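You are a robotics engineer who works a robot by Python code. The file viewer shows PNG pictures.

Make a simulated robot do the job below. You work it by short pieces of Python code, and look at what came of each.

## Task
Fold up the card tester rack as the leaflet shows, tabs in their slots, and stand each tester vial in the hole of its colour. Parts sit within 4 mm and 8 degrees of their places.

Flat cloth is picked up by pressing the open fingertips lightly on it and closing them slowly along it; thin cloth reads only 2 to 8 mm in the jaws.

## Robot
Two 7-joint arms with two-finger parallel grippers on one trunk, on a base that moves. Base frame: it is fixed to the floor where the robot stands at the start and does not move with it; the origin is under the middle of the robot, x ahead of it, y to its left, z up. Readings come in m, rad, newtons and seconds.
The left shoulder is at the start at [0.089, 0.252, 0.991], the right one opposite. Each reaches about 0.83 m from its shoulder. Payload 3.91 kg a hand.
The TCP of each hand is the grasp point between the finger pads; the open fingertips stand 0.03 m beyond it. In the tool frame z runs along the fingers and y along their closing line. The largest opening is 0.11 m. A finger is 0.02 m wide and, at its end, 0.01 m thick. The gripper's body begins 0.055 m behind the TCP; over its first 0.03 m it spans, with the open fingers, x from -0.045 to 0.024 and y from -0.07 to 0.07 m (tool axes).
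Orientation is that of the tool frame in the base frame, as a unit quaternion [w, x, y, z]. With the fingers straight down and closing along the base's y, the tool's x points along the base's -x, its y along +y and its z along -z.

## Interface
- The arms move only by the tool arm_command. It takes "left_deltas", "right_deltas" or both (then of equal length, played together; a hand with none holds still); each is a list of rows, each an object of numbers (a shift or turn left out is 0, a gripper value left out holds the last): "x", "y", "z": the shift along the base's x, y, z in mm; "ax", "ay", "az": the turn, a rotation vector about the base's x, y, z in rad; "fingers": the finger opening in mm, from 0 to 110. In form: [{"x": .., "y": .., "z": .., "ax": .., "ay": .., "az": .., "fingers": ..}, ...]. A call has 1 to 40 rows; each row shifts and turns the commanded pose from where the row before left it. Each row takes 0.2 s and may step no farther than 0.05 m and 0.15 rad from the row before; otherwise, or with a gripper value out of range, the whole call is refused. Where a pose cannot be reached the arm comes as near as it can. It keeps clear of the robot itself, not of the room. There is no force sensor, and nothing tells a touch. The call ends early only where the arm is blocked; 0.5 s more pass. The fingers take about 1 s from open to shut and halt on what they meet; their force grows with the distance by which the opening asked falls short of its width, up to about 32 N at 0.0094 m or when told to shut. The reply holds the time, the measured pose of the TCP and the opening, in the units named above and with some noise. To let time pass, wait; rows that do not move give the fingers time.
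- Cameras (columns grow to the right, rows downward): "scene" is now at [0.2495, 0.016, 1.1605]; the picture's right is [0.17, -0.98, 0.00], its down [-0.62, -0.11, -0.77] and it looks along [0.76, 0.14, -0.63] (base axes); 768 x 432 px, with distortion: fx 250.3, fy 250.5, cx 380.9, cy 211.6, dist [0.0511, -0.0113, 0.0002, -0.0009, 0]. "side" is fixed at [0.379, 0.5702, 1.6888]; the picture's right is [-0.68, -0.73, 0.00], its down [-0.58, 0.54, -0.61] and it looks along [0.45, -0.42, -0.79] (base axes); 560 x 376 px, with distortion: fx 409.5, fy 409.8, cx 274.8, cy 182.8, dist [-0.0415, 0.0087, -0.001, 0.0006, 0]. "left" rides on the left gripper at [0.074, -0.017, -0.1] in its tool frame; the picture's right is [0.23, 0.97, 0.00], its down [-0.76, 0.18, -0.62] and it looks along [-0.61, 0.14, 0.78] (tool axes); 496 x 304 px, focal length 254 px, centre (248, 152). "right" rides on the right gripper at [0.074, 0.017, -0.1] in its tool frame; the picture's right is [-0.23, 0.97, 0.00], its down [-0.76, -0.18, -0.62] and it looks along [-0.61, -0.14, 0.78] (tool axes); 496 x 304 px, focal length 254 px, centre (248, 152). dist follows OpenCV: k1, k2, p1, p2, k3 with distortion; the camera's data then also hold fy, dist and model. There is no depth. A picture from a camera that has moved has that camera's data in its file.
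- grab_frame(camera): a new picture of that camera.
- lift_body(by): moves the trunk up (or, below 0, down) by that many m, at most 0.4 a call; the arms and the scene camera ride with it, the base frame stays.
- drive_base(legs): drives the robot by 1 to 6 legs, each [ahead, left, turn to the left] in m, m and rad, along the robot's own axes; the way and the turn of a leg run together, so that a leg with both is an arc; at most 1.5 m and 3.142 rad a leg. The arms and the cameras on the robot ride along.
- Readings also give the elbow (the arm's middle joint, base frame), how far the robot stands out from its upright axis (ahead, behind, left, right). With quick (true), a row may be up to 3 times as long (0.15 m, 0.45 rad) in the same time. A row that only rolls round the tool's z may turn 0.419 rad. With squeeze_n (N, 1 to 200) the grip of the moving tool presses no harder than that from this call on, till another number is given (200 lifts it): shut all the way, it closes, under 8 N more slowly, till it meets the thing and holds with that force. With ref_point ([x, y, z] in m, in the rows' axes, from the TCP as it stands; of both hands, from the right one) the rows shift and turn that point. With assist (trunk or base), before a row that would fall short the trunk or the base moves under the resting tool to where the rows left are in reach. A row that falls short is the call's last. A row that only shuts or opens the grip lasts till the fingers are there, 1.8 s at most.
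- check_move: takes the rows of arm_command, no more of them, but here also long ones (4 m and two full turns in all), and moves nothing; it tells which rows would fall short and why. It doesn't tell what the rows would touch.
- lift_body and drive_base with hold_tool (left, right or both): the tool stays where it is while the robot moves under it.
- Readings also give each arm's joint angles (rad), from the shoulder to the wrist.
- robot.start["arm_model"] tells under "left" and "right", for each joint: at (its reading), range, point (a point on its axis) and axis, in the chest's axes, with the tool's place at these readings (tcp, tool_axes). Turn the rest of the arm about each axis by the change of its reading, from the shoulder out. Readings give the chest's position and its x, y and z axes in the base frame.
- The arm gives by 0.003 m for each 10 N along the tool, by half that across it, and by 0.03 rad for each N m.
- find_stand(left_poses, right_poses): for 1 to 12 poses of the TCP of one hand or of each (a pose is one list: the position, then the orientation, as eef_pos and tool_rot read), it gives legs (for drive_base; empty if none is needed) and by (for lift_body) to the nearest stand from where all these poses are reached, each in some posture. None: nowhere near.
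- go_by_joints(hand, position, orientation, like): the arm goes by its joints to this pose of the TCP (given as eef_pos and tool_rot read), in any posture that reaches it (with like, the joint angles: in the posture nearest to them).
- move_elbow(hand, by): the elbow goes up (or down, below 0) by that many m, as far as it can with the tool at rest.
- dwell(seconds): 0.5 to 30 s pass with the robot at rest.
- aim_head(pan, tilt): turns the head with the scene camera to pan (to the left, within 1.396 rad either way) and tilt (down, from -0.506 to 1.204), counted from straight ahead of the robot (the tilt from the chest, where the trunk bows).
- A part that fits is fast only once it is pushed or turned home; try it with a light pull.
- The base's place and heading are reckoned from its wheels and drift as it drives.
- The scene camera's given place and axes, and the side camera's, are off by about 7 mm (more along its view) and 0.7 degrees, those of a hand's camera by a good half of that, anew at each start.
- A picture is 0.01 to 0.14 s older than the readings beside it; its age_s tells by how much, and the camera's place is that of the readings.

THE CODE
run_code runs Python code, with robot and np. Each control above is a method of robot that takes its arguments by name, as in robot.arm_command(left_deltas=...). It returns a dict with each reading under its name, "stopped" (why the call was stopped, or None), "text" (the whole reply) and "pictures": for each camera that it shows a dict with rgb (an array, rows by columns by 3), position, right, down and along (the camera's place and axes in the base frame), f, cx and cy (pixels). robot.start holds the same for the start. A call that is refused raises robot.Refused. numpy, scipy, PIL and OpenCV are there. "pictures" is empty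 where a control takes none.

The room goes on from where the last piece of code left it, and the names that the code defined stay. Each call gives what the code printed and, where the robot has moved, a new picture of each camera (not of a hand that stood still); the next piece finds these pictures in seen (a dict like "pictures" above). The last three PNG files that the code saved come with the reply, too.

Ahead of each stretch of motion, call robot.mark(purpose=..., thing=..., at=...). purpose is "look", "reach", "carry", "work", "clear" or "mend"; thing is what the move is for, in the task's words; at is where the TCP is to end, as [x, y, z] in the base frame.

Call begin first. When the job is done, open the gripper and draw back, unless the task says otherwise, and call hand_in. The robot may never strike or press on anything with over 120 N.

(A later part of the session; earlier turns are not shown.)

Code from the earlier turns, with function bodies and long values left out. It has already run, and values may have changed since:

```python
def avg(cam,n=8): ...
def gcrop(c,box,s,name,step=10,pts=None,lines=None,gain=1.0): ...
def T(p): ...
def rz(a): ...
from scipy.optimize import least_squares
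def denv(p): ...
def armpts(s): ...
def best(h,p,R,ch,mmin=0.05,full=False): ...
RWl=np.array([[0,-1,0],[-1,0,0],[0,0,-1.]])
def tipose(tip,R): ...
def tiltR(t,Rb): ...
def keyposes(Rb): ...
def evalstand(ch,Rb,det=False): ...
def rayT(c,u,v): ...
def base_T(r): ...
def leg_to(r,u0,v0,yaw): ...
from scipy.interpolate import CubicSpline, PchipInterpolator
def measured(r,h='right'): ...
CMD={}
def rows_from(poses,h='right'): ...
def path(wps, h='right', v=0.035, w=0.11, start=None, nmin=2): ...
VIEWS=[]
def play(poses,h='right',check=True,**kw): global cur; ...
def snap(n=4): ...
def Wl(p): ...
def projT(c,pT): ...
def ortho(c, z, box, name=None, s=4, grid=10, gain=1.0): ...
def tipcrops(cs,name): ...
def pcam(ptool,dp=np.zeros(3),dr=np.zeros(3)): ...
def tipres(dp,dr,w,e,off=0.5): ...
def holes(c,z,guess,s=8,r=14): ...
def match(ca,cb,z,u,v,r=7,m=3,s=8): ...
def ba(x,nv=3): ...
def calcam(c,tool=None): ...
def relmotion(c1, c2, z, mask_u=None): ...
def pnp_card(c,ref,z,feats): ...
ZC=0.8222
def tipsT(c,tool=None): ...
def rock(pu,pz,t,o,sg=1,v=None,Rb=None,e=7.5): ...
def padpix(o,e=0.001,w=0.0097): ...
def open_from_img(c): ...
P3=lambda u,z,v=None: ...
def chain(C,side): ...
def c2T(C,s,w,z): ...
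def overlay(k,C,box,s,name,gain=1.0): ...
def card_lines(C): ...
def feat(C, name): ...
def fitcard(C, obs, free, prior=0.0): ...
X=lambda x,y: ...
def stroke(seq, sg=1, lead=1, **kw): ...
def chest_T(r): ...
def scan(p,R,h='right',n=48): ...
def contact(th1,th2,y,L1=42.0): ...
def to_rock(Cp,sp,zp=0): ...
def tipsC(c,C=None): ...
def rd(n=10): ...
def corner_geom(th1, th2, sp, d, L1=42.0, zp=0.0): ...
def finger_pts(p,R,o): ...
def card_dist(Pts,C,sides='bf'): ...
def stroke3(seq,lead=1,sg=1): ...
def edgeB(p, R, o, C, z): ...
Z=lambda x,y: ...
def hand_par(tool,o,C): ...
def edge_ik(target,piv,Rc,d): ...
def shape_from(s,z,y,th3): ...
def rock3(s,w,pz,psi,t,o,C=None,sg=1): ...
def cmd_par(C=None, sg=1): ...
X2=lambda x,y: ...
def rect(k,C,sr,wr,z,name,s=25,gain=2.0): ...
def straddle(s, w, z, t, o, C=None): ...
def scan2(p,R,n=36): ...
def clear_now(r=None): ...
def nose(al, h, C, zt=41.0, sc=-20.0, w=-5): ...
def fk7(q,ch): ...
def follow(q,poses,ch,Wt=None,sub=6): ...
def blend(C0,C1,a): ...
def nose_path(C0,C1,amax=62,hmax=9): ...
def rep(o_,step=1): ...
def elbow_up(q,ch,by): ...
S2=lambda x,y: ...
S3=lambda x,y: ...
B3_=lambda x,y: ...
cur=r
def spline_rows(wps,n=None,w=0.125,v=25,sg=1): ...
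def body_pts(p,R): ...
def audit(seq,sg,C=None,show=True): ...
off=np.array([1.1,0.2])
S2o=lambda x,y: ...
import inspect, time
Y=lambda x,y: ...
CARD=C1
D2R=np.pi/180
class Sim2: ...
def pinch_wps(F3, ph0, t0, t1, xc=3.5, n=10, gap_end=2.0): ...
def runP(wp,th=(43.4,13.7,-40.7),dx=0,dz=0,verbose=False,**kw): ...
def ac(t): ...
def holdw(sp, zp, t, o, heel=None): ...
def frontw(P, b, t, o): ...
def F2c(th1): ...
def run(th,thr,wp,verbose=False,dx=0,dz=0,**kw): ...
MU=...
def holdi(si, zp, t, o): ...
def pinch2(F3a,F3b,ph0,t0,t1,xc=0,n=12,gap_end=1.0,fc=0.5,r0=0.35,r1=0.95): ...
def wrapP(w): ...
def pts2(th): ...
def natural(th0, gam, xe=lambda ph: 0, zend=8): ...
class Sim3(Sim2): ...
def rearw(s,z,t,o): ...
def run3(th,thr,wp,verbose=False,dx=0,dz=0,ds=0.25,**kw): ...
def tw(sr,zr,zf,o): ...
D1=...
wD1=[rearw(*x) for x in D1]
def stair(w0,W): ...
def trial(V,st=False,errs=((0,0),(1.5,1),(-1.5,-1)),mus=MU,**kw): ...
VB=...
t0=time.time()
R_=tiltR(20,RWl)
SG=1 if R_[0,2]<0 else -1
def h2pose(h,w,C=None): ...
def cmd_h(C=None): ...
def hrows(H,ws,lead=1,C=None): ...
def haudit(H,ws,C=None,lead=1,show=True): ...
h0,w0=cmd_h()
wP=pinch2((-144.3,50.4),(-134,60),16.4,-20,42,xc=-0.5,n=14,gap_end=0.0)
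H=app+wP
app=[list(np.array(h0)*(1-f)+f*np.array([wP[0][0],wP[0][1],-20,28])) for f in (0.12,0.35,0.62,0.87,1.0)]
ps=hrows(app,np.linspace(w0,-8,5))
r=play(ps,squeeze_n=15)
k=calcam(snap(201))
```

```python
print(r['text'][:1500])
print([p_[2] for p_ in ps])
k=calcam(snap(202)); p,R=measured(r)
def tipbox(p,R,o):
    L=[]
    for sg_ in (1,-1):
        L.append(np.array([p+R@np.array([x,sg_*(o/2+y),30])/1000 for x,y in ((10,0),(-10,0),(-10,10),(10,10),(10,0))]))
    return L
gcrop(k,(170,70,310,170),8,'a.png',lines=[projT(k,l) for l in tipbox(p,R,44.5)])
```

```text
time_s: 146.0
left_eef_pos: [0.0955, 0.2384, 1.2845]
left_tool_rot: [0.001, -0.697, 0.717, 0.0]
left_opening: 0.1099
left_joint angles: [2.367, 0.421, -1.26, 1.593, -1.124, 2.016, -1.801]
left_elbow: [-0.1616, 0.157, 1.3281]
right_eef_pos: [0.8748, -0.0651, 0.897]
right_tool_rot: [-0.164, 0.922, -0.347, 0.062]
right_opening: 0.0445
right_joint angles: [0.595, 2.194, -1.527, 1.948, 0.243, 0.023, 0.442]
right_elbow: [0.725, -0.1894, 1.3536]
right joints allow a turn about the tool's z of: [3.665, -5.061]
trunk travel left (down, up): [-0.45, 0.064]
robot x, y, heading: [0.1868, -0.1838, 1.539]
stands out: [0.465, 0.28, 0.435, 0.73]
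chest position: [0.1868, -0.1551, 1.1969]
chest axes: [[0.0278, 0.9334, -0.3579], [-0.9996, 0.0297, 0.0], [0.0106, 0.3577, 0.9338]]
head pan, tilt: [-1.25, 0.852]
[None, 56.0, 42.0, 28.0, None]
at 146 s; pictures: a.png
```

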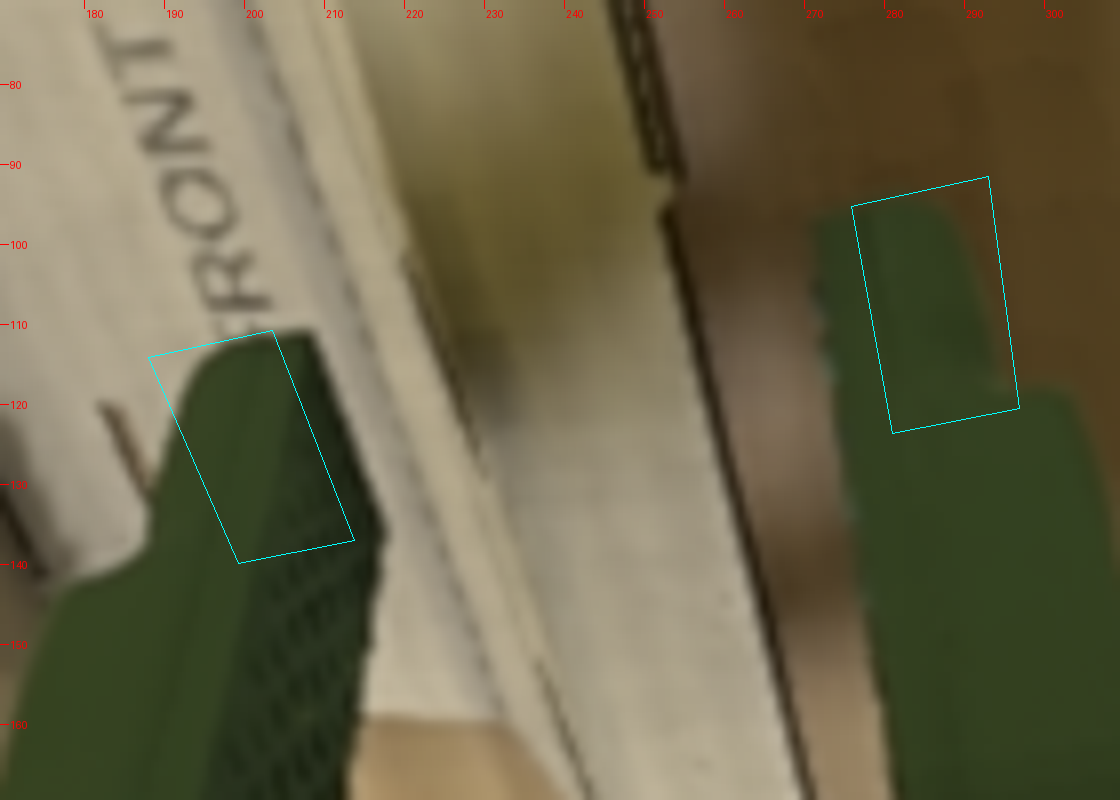

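```python
wP=pinch2((-144.3,50.4),(-134,60),16.4,-20,42,xc=-0.5,n=16,gap_end=0.0)
os_=[24.5,18.5,15.0,11.8,8.7,8.7,5.5,5.5]+[0]*9
HP=[[h[0],h[1],h[2],o] for h,o in zip(wP,os_)]
print(np.round([h[3] for h in wP],1))
for sh in (-1,0,1,2):
    for dx,dz in ((0,0),(1.5,1.5),(-1.5,-1.5)):
        oo=[os_[int(np.clip(i-sh,0,len(os_)-1))] for i in range(len(os_))]; W_=[[wP[0][0],wP[0][1],-20,36]]+[[h[0],h[1],h[2],o] for h,o in zip(wP,oo)]; W_.append(W_[-1][:3]+[30])
        print(sh,dx,dz,['%s ds%d F%d'%(np.round(S.x[3:6]/D2R).astype(int),S.x[0]+104.4,S.Fmax) for S in [runP(W_,dx=dx,dz=dz,**m) for m in MU[:4]]])
```

```text
[22.2 17.8 14.5 11.8  9.5  7.4  5.5  3.6  0.   0.   0.   0.   0.   0.   0.   0.   0. ]
-1 0 0 ['[41 38 38] ds-3 F4', '[42 35 38] ds-1 F4', '[41 38 38] ds-2 F4', '[41 34 38] ds0 F4']
-1 1.5 1.5 ['[43 38 38] ds-3 F5', '[43 35 38] ds-1 F5', '[43 37 38] ds-3 F4', '[43 33 38] ds0 F5']
-1 -1.5 -1.5 ['[39 39 38] ds-2 F4', '[39 36 38] ds0 F4', '[39 38 38] ds-1 F4', '[39 35 38] ds1 F5']
0 0 0 ['[42 38 38] ds-3 F5', '[42 35 38] ds-1 F5', '[42 37 38] ds-3 F5', '[38 35 38] ds2 F5']
0 1.5 1.5 ['[43 38 38] ds-3 F4', '[43 34 38] ds-1 F5', '[43 37 38] ds-3 F4', '[43 33 38] ds0 F5']
0 -1.5 -1.5 ['[40 39 38] ds-4 F5', '[40 36 38] ds-1 F5', '[40 38 38] ds-3 F5', '[39 35 38] ds1 F5']
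1 0 0 ['[ 43  14 -39] ds10 F0', '[40 33 38] ds0 F8', '[40 36 38] ds-2 F7', '[39 34 38] ds1 F7']
1 1.5 1.5 ['[ 43  14 -39] ds10 F0', '[42 33 38] ds0 F8', '[42 37 38] ds-2 F6', '[36 34 38] ds5 F6']
1 -1.5 -1.5 ['[ 43  14 -40] ds10 F0', '[38 30 38] ds4 F8', '[37 32 38] ds2 F7', '[37 32 38] ds2 F7']
2 0 0 ['[ 43  14 -40] ds8 F0', '[38 22 38] ds12 F11', '[38 24 38] ds11 F9', '[38 25 38] ds10 F9']
2 1.5 1.5 ['[ 43  14 -40] ds8 F0', '[40 20 38] ds14 F12', '[39 22 38] ds13 F10', '[39 22 38] ds13 F10']
2 -1.5 -1.5 ['[ 43  14 -40] ds9 F0', '[36 21 38] ds14 F12', '[36 23 38] ds13 F10', '[36 23 38] ds12 F10']
at 146 s; pictures: none, as the robot has not moved
```

```python
def hspline(W,n=None,v=22,wd=7.0):
    W=np.array(W,float); c=np.r_[0,np.cumsum([max(np.hypot(*(b-a)[:2])/v,abs(b[2]-a[2])/wd,0.5) for a,b in zip(W[:-1],W[1:])])]
    n=n or int(np.ceil(c[-1]))+2; sp=np.minimum(np.minimum(np.arange(1,n+1),np.arange(n,0,-1)),2.5); x=np.cumsum(sp)/sp.sum()*c[-1]
    return [list(q) for q in PchipInterpolator(c,W)(x)]
hv=rearw(-126.5,90,-15,64)
e=HP[-1]; back=hspline([e[:3]+[30],[-119,79,40,30],[-116,92,33,36],[-130,100,15,56],[-148,92,-4,64],hv])
CP=dict(CARD); CP['f']=[43,36,38]; CP['u']=CARD['u']-2
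HH=HP+[e[:3]+[30]]+back
ps=haudit(HH,-8,C=CARD,lead=0,show=False)
o_=follow(cur['right_joint angles'],ps,chest_T(cur),sub=3)
for h,pp,oo in list(zip(HH,ps,o_))[14:]:
    A,B=finger_pts(pp[0],pp[1],h[3]); print(np.round(h,1),pp[2] and round(pp[2],1),'ff',round(card_dist(A,CP),1),'rf',round(card_dist(B,CP),1),'arm',round(oo[2]*1000),'q',np.round(oo[0],2))
print([p_[2] for p_ in ps][:18])
```

```text
every row is in reach
[-130.3   67.7   34.2    0. ] None ff 0.8 rf 0.7 arm 64 q [-0.73  2.17 -0.76  1.02  0.06  1.36  1.02]
[-128.7   68.3   38.1    0. ] None ff 0.0 rf 0.0 arm 57 q [-0.83  2.15 -0.68  0.91  0.04  1.47  1.03]
[-127.9   68.1   42.     0. ] None ff 0.0 rf 0.0 arm 47 q [-0.96  2.13 -0.6   0.79  0.04  1.58  1.03]
[-127.9   68.1   42.    30. ] 30.0 ff 12.2 rf 12.2 arm 47 q [-0.96  2.13 -0.6   0.79  0.04  1.58  1.03]
[-121.8   74.6   41.1   30. ] None ff 12.0 rf 14.8 arm 51 q [-0.94  2.13 -0.61  0.78  0.04  1.59  1.03]
[-117.    85.9   37.3   31.8] None ff 18.0 rf 15.8 arm 67 q [-0.8   2.15 -0.7   0.88  0.04  1.51  1.03]
[-116.5   93.8   30.5   38.6] 38.6 ff 26.8 rf 20.8 arm 84 q [-0.61  2.2  -0.84  1.05  0.06  1.34  1.01]
[-120.9   97.7   24.2   46.5] 46.5 ff 34.6 rf 22.3 arm 94 q [-0.47  2.24 -0.94  1.22  0.08  1.18  0.98]
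[-127.3   99.8   17.9   53.7] 53.7 ff 42.4 rf 22.1 arm 101 q [-0.34  2.29 -1.03  1.38  0.12  1.01  0.93]
[-133.1   99.6   11.6   58.1] 58.1 ff 47.7 rf 21.3 arm 107 q [-0.23  2.32 -1.1   1.51  0.15  0.85  0.88]
[-139.2   97.3    5.2   61.6] 61.6 ff 52.4 rf 19.2 arm 110 q [-0.11  2.33 -1.16  1.63  0.18  0.69  0.82]
[-145.3   93.8   -1.1   63.7] None ff 55.8 rf 16.4 arm 116 q [ 0.01  2.33 -1.23  1.74  0.21  0.54  0.74]
[-151.    89.5   -7.4   64. ] None ff 57.2 rf 14.1 arm 124 q [ 0.16  2.32 -1.3   1.84  0.24  0.38  0.65]
[-155.3   84.5  -12.5   64. ] None ff 57.3 rf 12.2 arm 129 q [ 0.31  2.31 -1.38  1.9   0.24  0.25  0.58]
[-157.4   81.7  -15.    64. ] None ff 57.5 rf 11.7 arm 132 q [ 0.39  2.3  -1.42  1.94  0.24  0.19  0.54]
[24.5, 18.5, 15.0, 11.8, 8.7, None, 5.5, None, 0.0, None, None, None, None, None, None, None, None, 30.0]
at 146 s; pictures: scene, side
```

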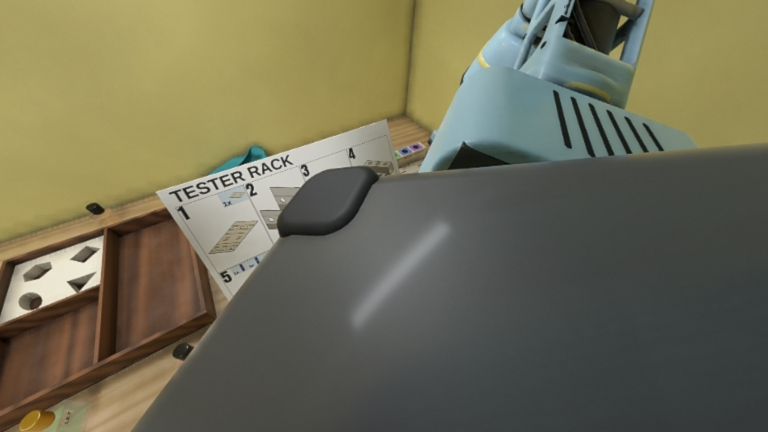

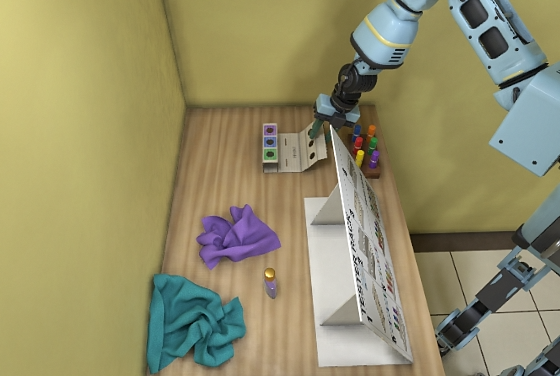

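```python
ps=hrows(HP,-8,lead=0)
robot.mark(purpose='work',thing="fold the front flap's end panel inward",at=Wl(ps[-1][0]))
r=play(ps,squeeze_n=200)
k=calcam(snap(203)); CP2=dict(CARD); CP2['f']=[44,38,47]; CP2['u']=CARD['u']-6
overlay(k,CP2,(90,0,496,304),3.0,'a.png'); print(tipsC(k), clear_now())
ks=avg('side',4); gcrop(ks,(255,110,335,180),12,'b.png',lines=[projT(ks,l)+np.array(off) for l in card_lines(CP2)])
```

```text
t 150.3 stop None cmd [254.  184.1 912.6] err mm [0.4 2.6 1.4] rot err [-0.0027 -0.0008  0.0033] open 1.1 / 0.0
   elbow [0.1607 0.3493 1.2051] q [-1.    2.14 -0.61  0.79  0.08  1.58  1.02] chest [-0.3225  0.6463  1.2007] base [-0.3426  0.6295 39.0782]
   EXTRA ["right joints allow a turn about the tool's z of: [2.094, -4.363]"]
[array([-127.9,   -5.6,   69.9]), array([-127.1,   -5.6,   69.1])] 0.043
at 150 s; pictures: scene, right, side, a.png, b.png
```

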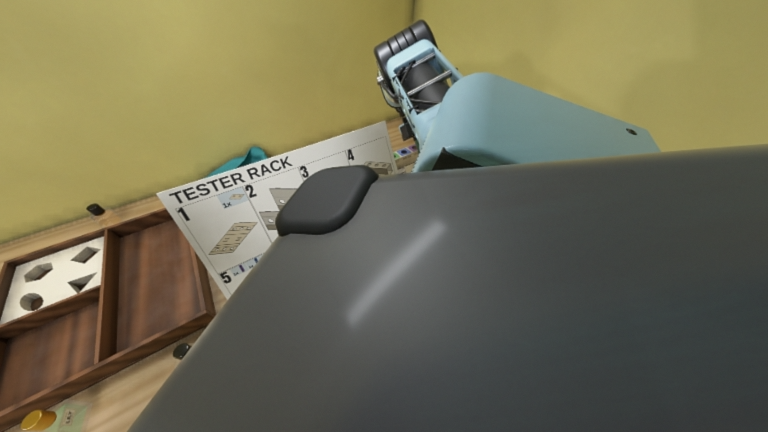

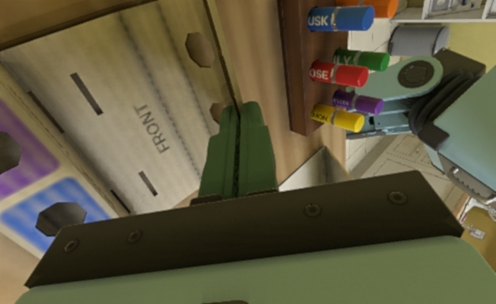

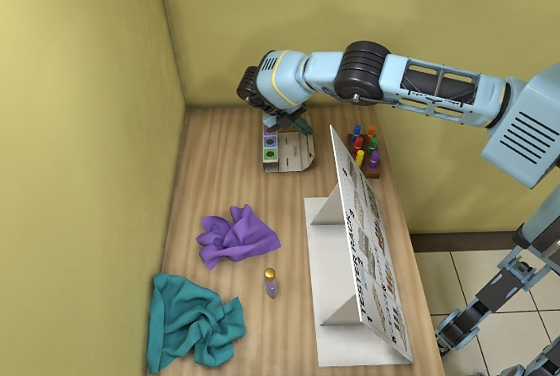

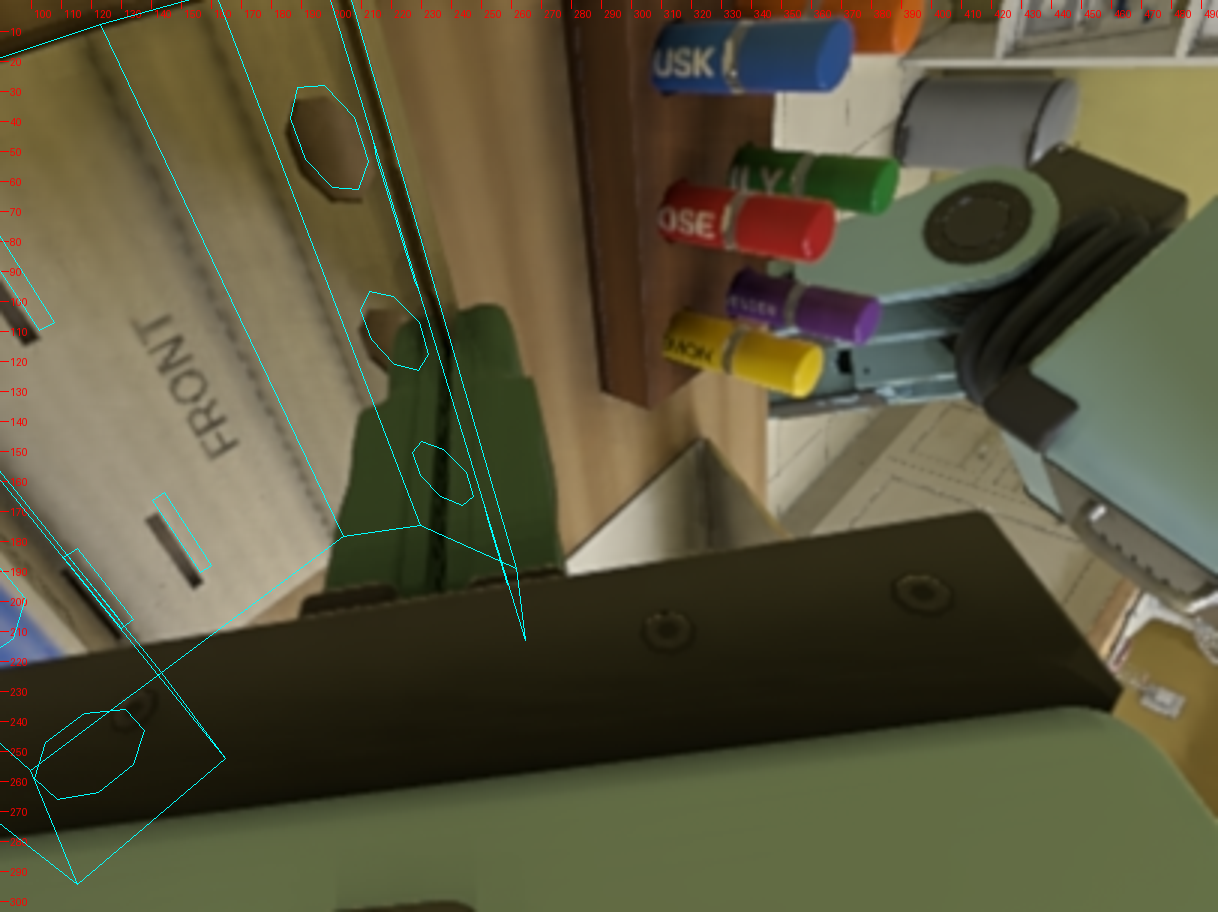

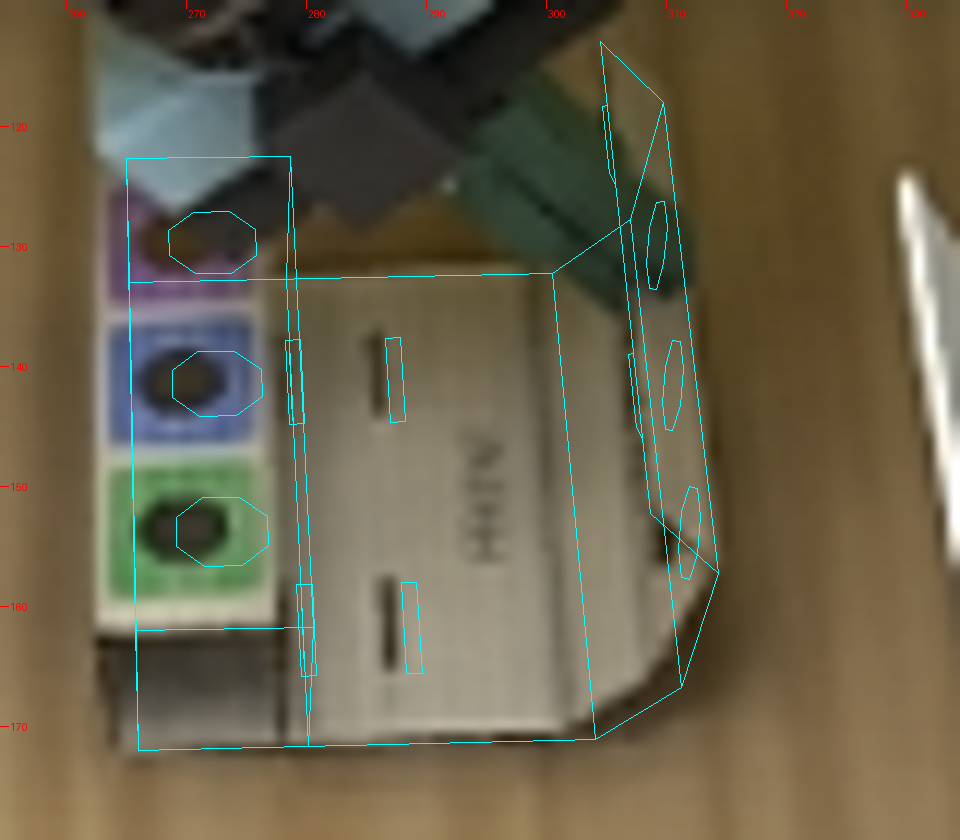

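```python
e2=[e[0]-0.5,e[1]-4,42,0]
back=hspline([e2[:3]+[30],[-119,77,40,30],[-116,91,33,36],[-130,100,15,56],[-148,92,-4,64],hv])
HH=[e2,e2[:3]+[30]]+back
ps=hrows(HH,-8,lead=0); ps[-1][2]=None
robot.mark(purpose='reach',thing="edge of the rack's front flap",at=Wl(ps[-1][0]))
r=play(ps)
k=calcam(snap(204)); CP=dict(CARD); CP['f']=[43,36,40]
overlay(k,CP,(130,0,330,210),5.5,'a.png'); print(tipsC(k), clear_now())
ks=avg('side',4); gcrop(ks,(255,110,335,180),12,'b.png',lines=[projT(ks,l)+np.array(off) for l in card_lines(CP)])
```

```text
t 153.8 stop None cmd [196.6 184.4 932.9] err mm [-0.2  2.   0.2] rot err [ 0.0001 -0.0062 -0.0026] open 61.6 / 61.5
   elbow [0.0225 0.2534 1.3871] q [ 0.39  2.3  -1.41  1.94  0.2   0.18  0.58] chest [-0.3221  0.6472  1.1987] base [-0.3426  0.6295 39.0782]
   EXTRA ["right joints allow a turn about the tool's z of: [3.316, -4.887]"]
[array([-187.1,   -5.9,   73.8]), array([-127.7,   -6. ,   90.1])] 0.131
at 154 s; pictures: scene, right, side, a.png, b.png
```

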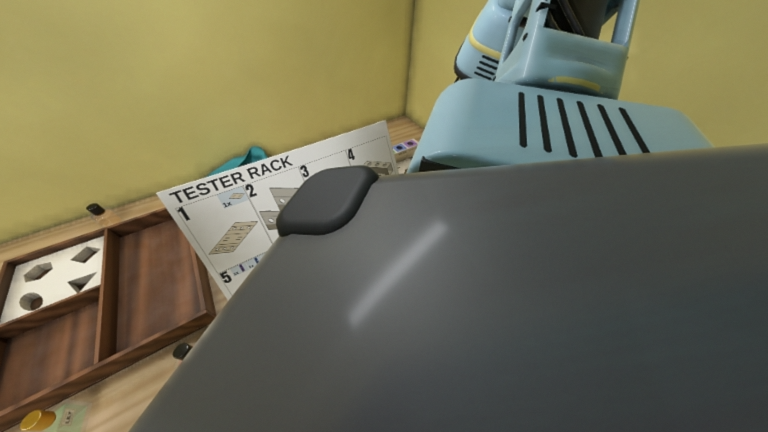

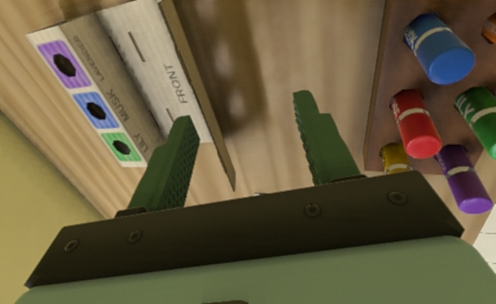

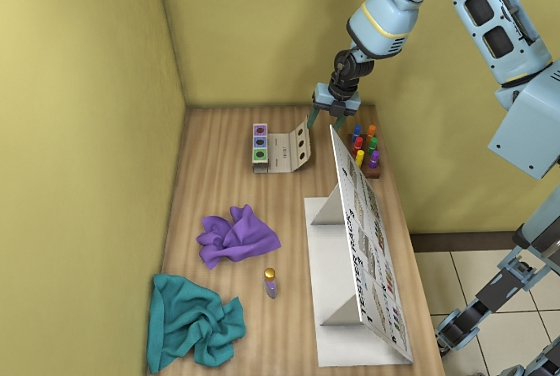

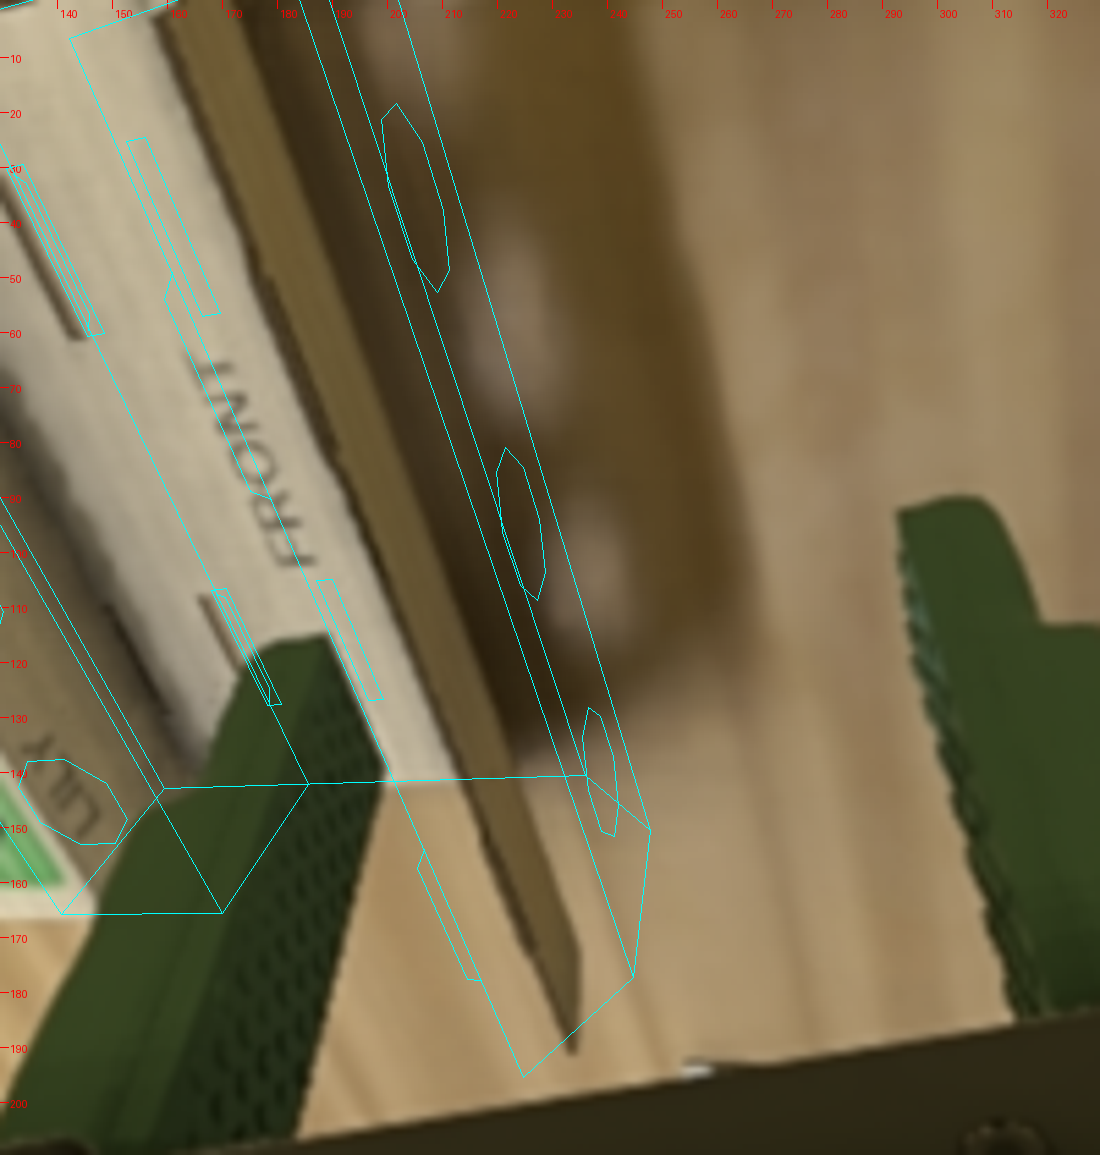

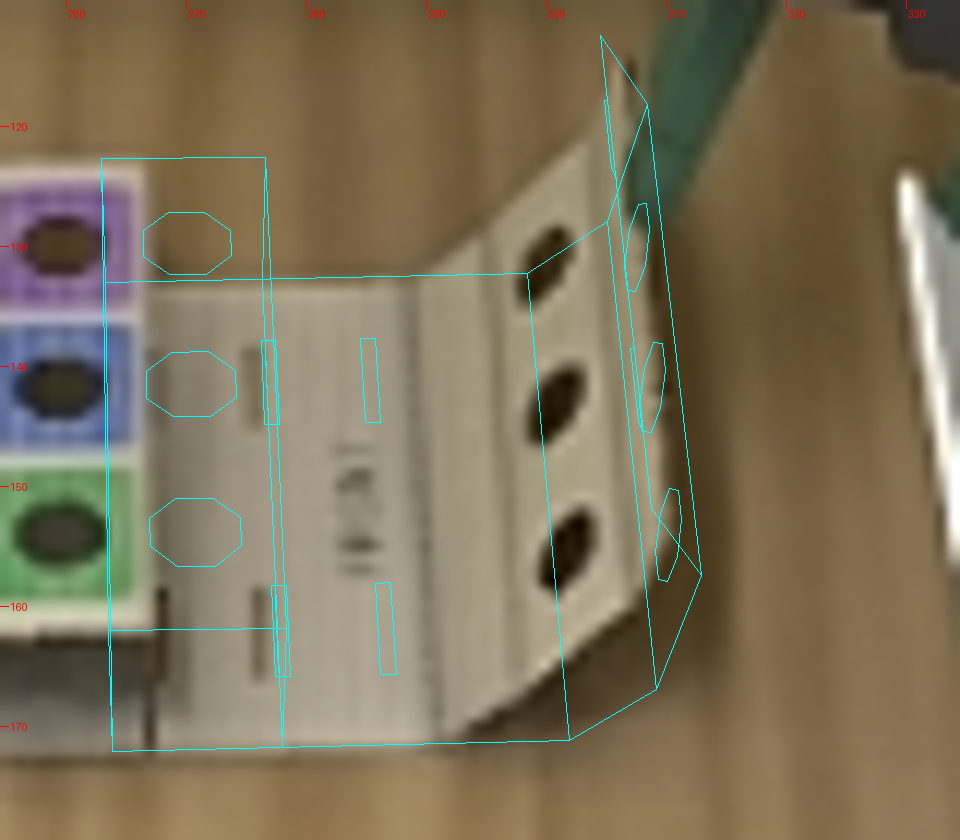

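```python
C2=dict(CARD); C2['u']=CARD['u']+28; C2['f']=[42,15,40]
obs=[(ks,('f','hole',-45.8),S2o(545,265)),(ks,('f','hole',0),S2o(557,405)),(ks,('f','hole',45.8),S2o(568,548)),(ks,('f','slot',-39.7),S2o(250,387)),(ks,('f','slot',39.7),S2o(259,632)),
     (ks,('b','hole',-45.8),S2o(62,245)),(ks,('b','hole',0),S2o(60,388)),(ks,('b','hole',45.8),S2o(60,533)),
     (k,('f',3,74.7),X2(570,1055)),(k,('f',2,74.7),X2(572,950)),(k,('b','hole',-45.8),(64,64.5)),(k,('b','hole',0),(95.5,110.5)),(k,('b','hole',45.8),(122,146.5))]
C2=fitcard(C2,obs,['u','v','yaw','f0','f1','f2'],prior=0.02)
overlay(k,C2,(20,0,300,220),4.5,'a.png',gain=1.2); gcrop(ks,(245,105,325,180),12,'b.png',lines=[projT(ks,l)+np.array(off) for l in card_lines(C2)])
print(np.round(chain(C2,'f')[0],1), tipsC(k,C2))
```

```text
fit {'u': np.float64(391.7), 'v': np.float64(192.2), 'yaw': np.float64(-0.1), 'f0': np.float64(43.8), 'f1': np.float64(8.9), 'f2': np.float64(20.0)} res [-0.  -0.3  0.1 -0.3  0.3  0.1 -0.2 -0.2 -0.1  0.1 -0.1  0.2  0.1  0.1  0.2  0.3  0.   0.2 -0.1 -0.4  0.5  0.3  0.4 -0.3 -1.  -0. ]
[[-104.4    0. ]
 [-122.9   17.7]
 [-146.6   48.8]
 [-154.3   73.3]] [array([-217. ,   -6.1,   73.8]), array([-157.6,   -6.4,   90.1])]
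at 154 s; pictures: a.png, b.png
```

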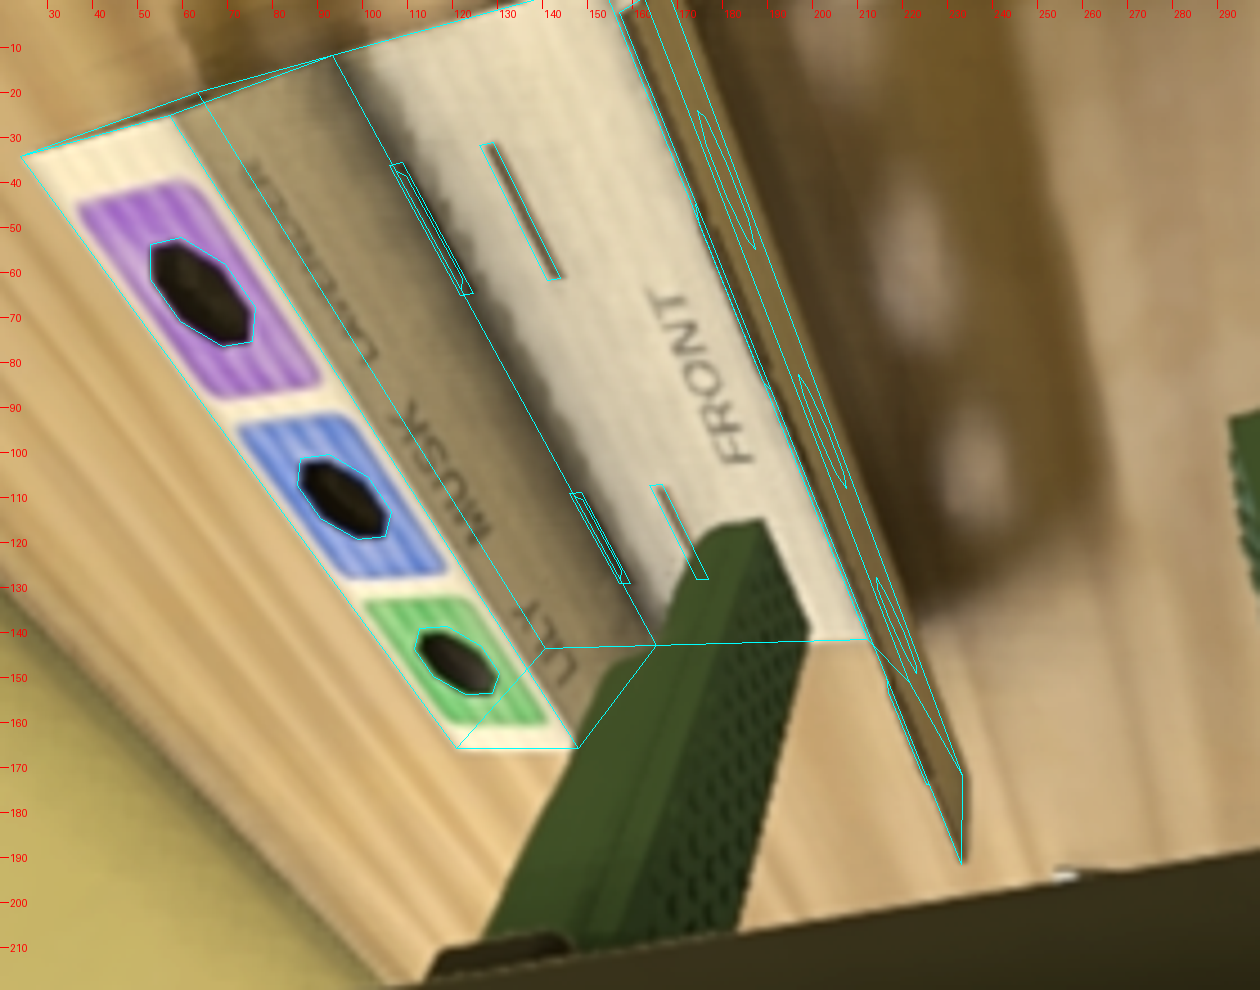

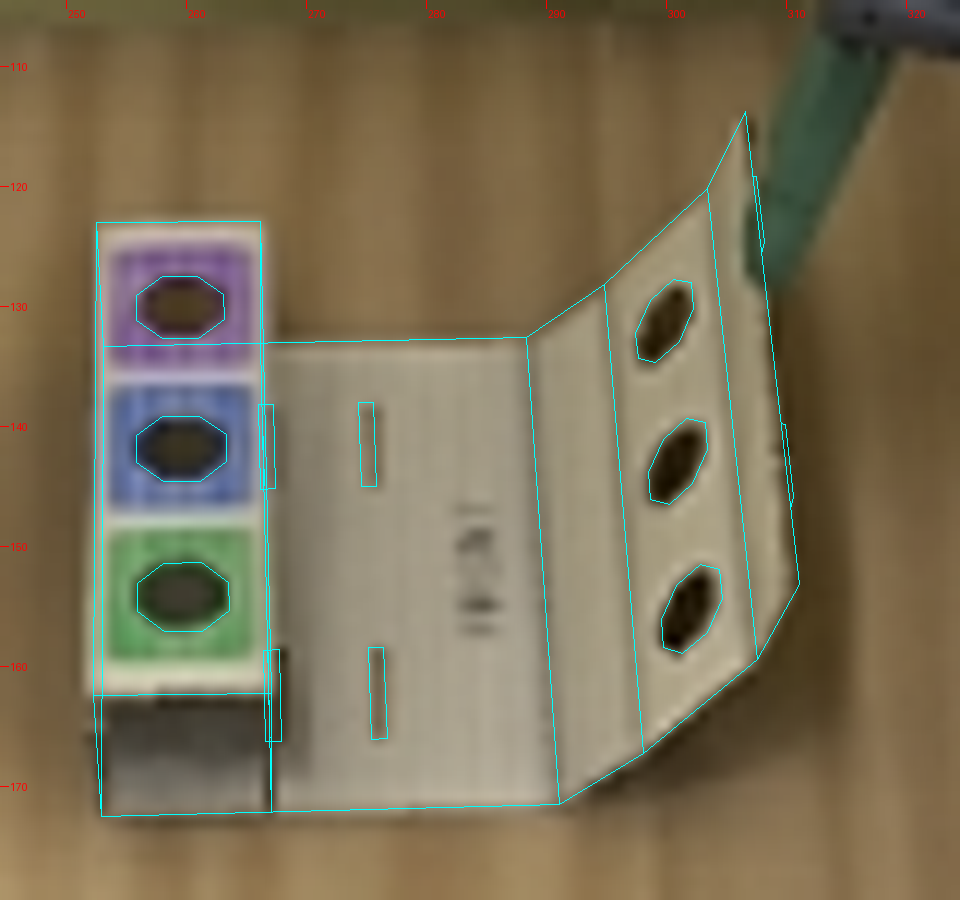

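```python
CARD=C2
kp=calcam(VIEWS[-2]); print(kp['open'], len(VIEWS))
def featP(x,s,w,z):
    u,v,be=x[:3]; c,sn=np.cos(be*D2R),np.sin(be*D2R); return c2T(dict(u=u,v=v,yaw=-0.1),s*c+z*sn,w,-s*sn+z*c)
def linesP(x):
    P,d=pts2(x[3:6]); L=[]
    for q in P: L.append(np.array([featP(x,q[0],w,q[1]) for w in (-74.7,74.7)]))
    L.append(np.array([featP(x,q[0],-74.7,q[1]) for q in np.vstack([[0,0],P])])); return L
def resP(x):
    P,d=pts2(x[3:6]); h=P[1]+20*d[1]; out=[]
    for (s,w,z),px in (((h[0],-45.8,h[1]),Y(328,150)),((-64,-39.7,0),(86.5,94)),((-64,39.7,0),Y(174,550)),((-19.8,0,42),(61,218)),((P[0][0],-74.7,0),Y(90,35))):
        out+=list(projT(kp,featP(x,s,w,z))[0]-np.array(px))
    p,R=kp['tool']; e=featP(x,P[3][0],-6,P[3][1]); f=featP(x,P[2][0],-6,P[2][1])
    out+=[2*((e-p)@R[:,1]*1000+0.9),2*((f-p)@R[:,1]*1000+0.9)]
    return np.array(out)
s_=least_squares(resP,[362,192,3,44,30,55]); print(np.round(s_.x,1),np.round(s_.fun,1))
P,d=pts2(s_.x[3:6]); p,R=kp['tool']; print('bite',30-(featP(s_.x,P[3][0],-6,P[3][1])-p)@R[:,2]*1000)
gcrop(kp,(0,0,280,240),4.2,'a.png',lines=[projT(kp,l) for l in linesP(s_.x)],gain=1.2)
```

```text
0.0011 68
[360.5 192.4   3.9  42.6  31.6  53.5] [ 0.7  0.4  0.4  0.7 -0.2  0.6  0.2 -0.3 -0.7 -1.1 -0.  -0.2]
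bite 19.295218488761282
at 154 s; pictures: a.png
```

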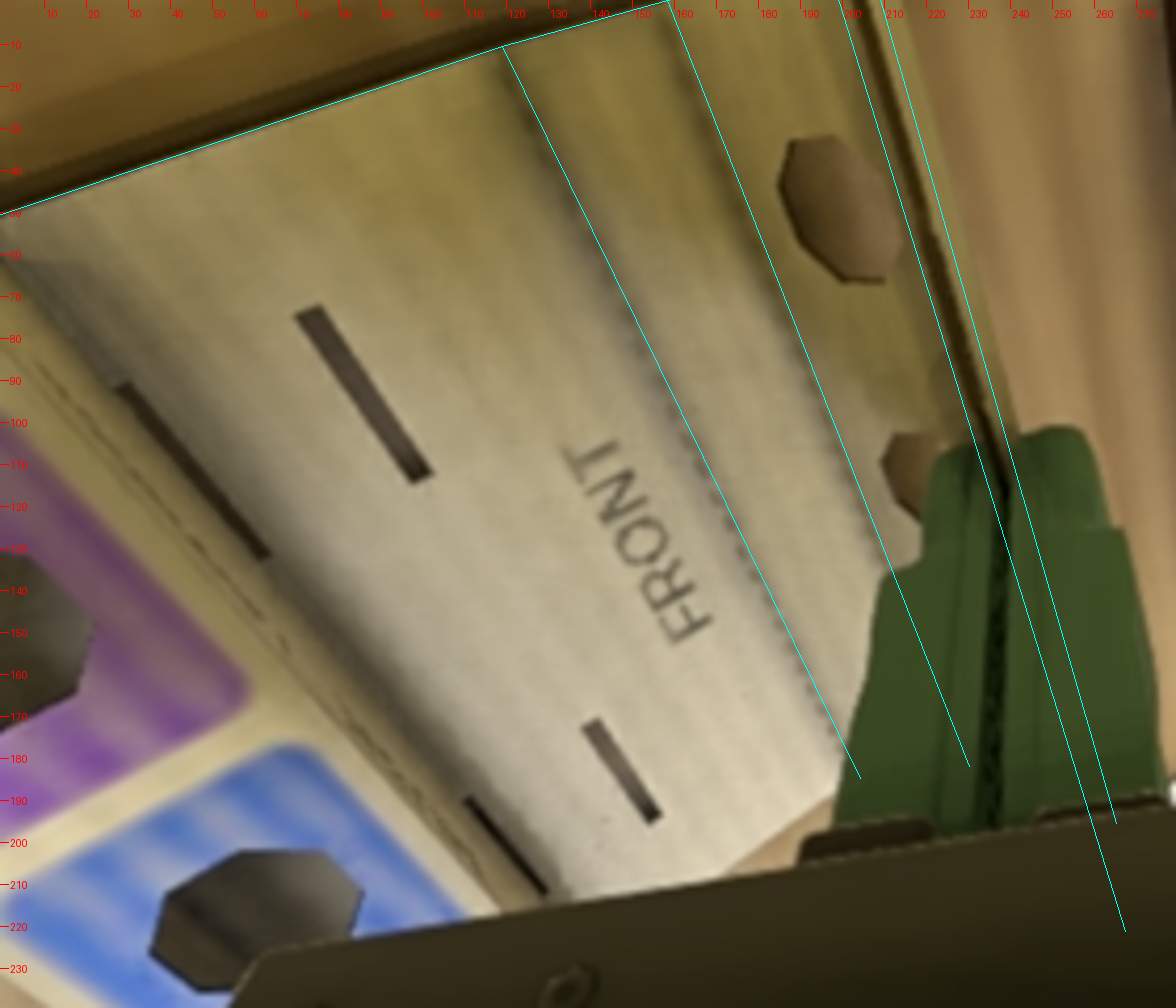

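```python
LAW={'A':(41,72,.52),'B':(28,62,.6),'C':(8,12,.53),'D':(16,35,.56)}
class Sim4(Sim3):
    def __init__(S,th,hand,law='B',thr=None,k=0.49,**kw):
        fr,S.yy,S.hh=LAW[law]; thr=np.maximum(np.array(th,float)-fr+np.array([5,2,0]),0) if thr is None else thr
        Sim3.__init__(S,th,hand,Mf=fr*k,thr=thr,**kw); S.k=k/D2R; S.eta=np.clip(-S.k*(S.x[3:6]-S.thr),-S.Mf,S.Mf)
    def step(S,cmd):
        t=S.thr.copy(); mv=Sim3.step(S,cmd); th=S.x[3:6]
        S.thr=np.minimum(np.maximum(t,S.hh*(th-S.yy*D2R)),th+max(S.yy,35)*D2R); return mv
def run4(th,wp,verbose=False,dx=0,dz=0,ds=0.3,S=None,**kw):
    if S is None: S=Sim4(th,[wp[0][0]+dx,wp[0][1]+dz,wp[0][2],wp[0][3]],**kw); S.slots=[]
    for h in wp:
        S.go([h[0]+dx,h[1]+dz,h[2],h[3]],ds=ds); tp=S.tabpos()
        if abs(tp[0]+64)<2 and tp[1]<-0.3: S.slots.append(int(round(270-S.x[3:6].sum()/D2R)))
        if verbose: print(np.round(h,1),S.st(),S.con())
    return S
def D1path(th,zend=27,t=-16,o=70,xe=5.5,lead=3):
    th=np.array(th,float); W=[]; t2=th[1]; P,d=pts2(th); a,c=ac(t)
    def one(P,d,ex):
        n=np.array([d[2][0]*0-d[2][1],d[2][0]]); Eo=P[3]+1.8*n; ph=np.degrees(np.arctan2(d[2][1],-d[2][0]))%360
        q=Eo-xe*c if ph<180+t else Eo-xe*d[2]
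        return rearw(q[0]+ex[0],q[1]+ex[1],t,o)
    W.append(one(P,d,(0,5))); W.append(one(P,d,(0,0))); i=0
    while P[3][1]>zend:
        th[1]+=8; i+=1; P,d=pts2(th); W.append(one(P,d,(min(i,3)*lead/3,0)))
    return W
for th3 in (20,38):
    th=(45,53,th3); W=D1path(th)
    V=[(-62,19,3.5,67),(-61,12,3.5,65),(-61,7,3.5,62),(-61,6,4,59),(-61,6,6,56),(-61,6,8,53),(-62,6,9,50),(-63,6,9.5,47),(-63.5,5.5,9.5,44),(-64,4,9,41)]
    for law in 'BC':
        print(th3,law,['%s %s ds%d F%d %s'%(np.round(S.x[3:6]/D2R).astype(int),np.round(S.tabpos(),1),S.x[0]+104.4,S.Fmax,S.slots[:1]) for S in [run4(th,W+[tw(*x) for x in V],law=law,**m) for m in MU]])
th=(45,53,20); W=D1path(th); S=run4(th,W+[tw(*x) for x in V],True,law='D'); S.draw('a.png',idx=range(len(W)-2,len(W)+10),cols=4,sc=2.3,box=(-145,-8,5,70))
```

```text
20 B ['[ 95 119 -27] [-42.1   0.8] ds0 F25 []', '[94 85 79] [-56.9  -0.4] ds-2 F32 []', '[95 83 98] [-65.   -0.6] ds0 F33 [-6]', '[ 97  80 100] [-64.7  -0.1] ds0 F38 []', '[ 80 111  32] [-49.5  -0.2] ds-1 F39 []']
20 C ['[ 96 118 -27] [-41.7   0.8] ds0 F4 []', '[ 97  81 100] [-64.8  -0.3] ds0 F9 [-7]', '[ 95 121 -29] [-42.8   0.8] ds1 F8 []', '[ 94 120 -26] [-42.7   0.8] ds1 F10 []', '[95 83 98] [-65.   -0.9] ds0 F11 [-6]']
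38 B ['[95 83 97] [-64.9  -0.9] ds0 F10 [-6]', '[98 79 93] [-60.8  -0.2] ds-2 F14 []', '[96 82 99] [-65.   -0.5] ds0 F13 [-6]', '[ 97  80 100] [-64.7  -0. ] ds0 F13 []', '[96 82 99] [-65.   -0.6] ds0 F11 [-6]']
38 C ['[96 83 98] [-65.   -1.1] ds0 F4 [-6]', '[ 97  80 100] [-64.7  -0.4] ds0 F7 [-7]', '[96 82 99] [-65.   -0.7] ds0 F6 [-7]', '[ 97  81 100] [-64.8  -0.4] ds0 F6 [-7]', '[96 82 99] [-65.   -0.8] ds0 F7 [-7]']
[-145.5   74.2  -16.    70. ] ds  -0.0 dz -0.0 b  0.0 th [45 53 20] o 70.0 tab [-104.9   81.7] 
[-145.5   69.2  -16.    70. ] ds  -0.0 dz -0.0 b  0.0 th [45 53 20] o 70.0 tab [-104.9   81.7] 
[-136.    66.4  -16.    70. ] ds   0.0 dz -0.0 b  0.0 th [46 60 21] o 70.0 tab [-95.5  78.8] b0-table:0.3 b1-table:0.2 Eo-Rs1:0.4
[-127.    62.4  -16.    70. ] ds   0.0 dz -0.0 b  0.0 th [48 67 21] o 70.0 tab [-86.3  74.6] b0-table:0.5 b1-table:0.3 Eo-Rs1:0.5
[-118.6   57.3  -16.    70. ] ds   0.0 dz -0.0 b  0.0 th [49 74 21] o 70.0 tab [-77.8  69.2] b0-table:0.5 b1-table:0.3 Eo-Rs1:0.5
[-111.9   51.3  -16.    70. ] ds  -0.0 dz -0.0 b  0.0 th [50 81 21] o 70.0 tab [-71.1  62.8] b0-table:0.6 b1-table:0.3 Eo-Rs1:0.6
[-106.2   44.4  -16.    70. ] ds  -0.0 dz -0.0 b  0.0 th [54 86 21] o 70.0 tab [-63.7  56. ] b0-table:0.6 b1-table:0.3 Eo-Rs1:0.6
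[-101.6   37.   -16.    70. ] ds  -0.0 dz -0.0 b  0.0 th [58 91 21] o 70.1 tab [-57.7  47.9] b0-table:0.7 b1-table:0.3 Rp1-L3:0.7
[-98.1  29.5 -16.   70. ] ds  -0.0 dz -0.0 b  0.0 th [58 99 21] o 70.1 tab [-54.2  39.1] b0-table:0.7 b1-table:0.3 Rp1-L3:0.7
[-95.7  21.6 -16.   70. ] ds  -1.7 dz -0.0 b  0.0 th [ 63 103  21] o 70.1 tab [-50.4  29.7] b0-table:0.7 b1-table:0.3 Rp1-L3:0.8
[-94.4  13.5 -16.   70. ] ds  -4.3 dz -0.0 b  0.0 th [ 71 105  21] o 70.1 tab [-46.9  20. ] b0-table:0.6 b1-table:0.4 Rp1-L3:0.7
[-94.6  11.2 -13.4  67. ] ds  -6.5 dz -0.0 b  0.0 th [ 74 107  21] o 67.1 tab [-46.3  15.1] b0-table:0.5 b1-table:0.4 Rp1-L3:0.7
[-93.2   7.8  -7.5  65. ] ds  -6.6 dz -0.0 b  0.0 th [ 79 109  21] o 65.1 tab [-45.9   7. ] b0-table:0.5 b1-table:0.4 Rp1-L3:0.7
[-92.    5.2  -3.2  62. ] ds  -6.3 dz -0.0 b -0.0 th [ 81 112  21] o 61.9 tab [-46.8   1.3] b0-table:0.4 b1-table:0.9 Rp1-L3:0.7 Rp4-tw:0.8
[-90.5   5.   -1.9  59. ] ds  -5.8 dz -0.0 b -0.0 th [ 81 114  21] o 58.9 tab [-47.5   0.6] b0-table:0.4 b1-table:1.9 t0-Rs4:1.9 Rp1-L3:1.5 Ti-sl1:0.5
[-89.   6.  -0.  56.] ds  -4.6 dz -0.0 b -0.0 th [ 78 116  21] o 55.9 tab [-48.6   0.6] b0-table:0.3 b1-table:1.9 t0-Rs4:2.0 Rp1-L3:1.4 Ti-sl1:0.4
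[-87.5   7.    2.2  53. ] ds  -3.6 dz  2.5 b -1.5 th [ 78 117  21] o 54.8 tab [-48.8   0.4] b1-table:6.1 t0-Rs4:3.2 e1-Fpad:7.2 Rp1-L3:8.8 Ti-sl1:6.6
[-87.    7.5   3.4  50. ] ds  -3.4 dz  4.3 b -2.5 th [ 78 116  22] o 54.2 tab [-48.7   0.3] b1-table:9.2 t0-Rs4:3.0 e1-Fpad:16.2 Rp1-L3:16.1 Ti-sl1:12.6
[-86.4   7.8   4.3  47. ] ds  -3.4 dz  5.6 b -3.2 th [ 80 112  28] o 53.3 tab [-48.9   0. ] b1-table:12.3 t0-Rs4:6.1 e1-Fpad:23.2 Rp1-L3:28.6 Ti-sl1:20.2
[-85.4   7.5   5.2  44. ] ds  -3.1 dz  6.9 b -4.0 th [ 81 110  31] o 53.0 tab [-48.9  -0.1] b1-table:16.8 t0-Rs4:11.0 e1-Fpad:25.5 Rp1-L3:33.8 Ti-sl1:23.8
[-84.3   6.5   7.   41. ] ds  -2.3 dz  9.0 b -5.2 th [ 81 111  30] o 53.0 tab [-48.9  -0.2] b1-table:25.6 t0-Rs4:16.6 e1-Fpad:27.9 Rp1-L3:38.8 Ti-sl1:28.2
at 154 s; pictures: a.png
```

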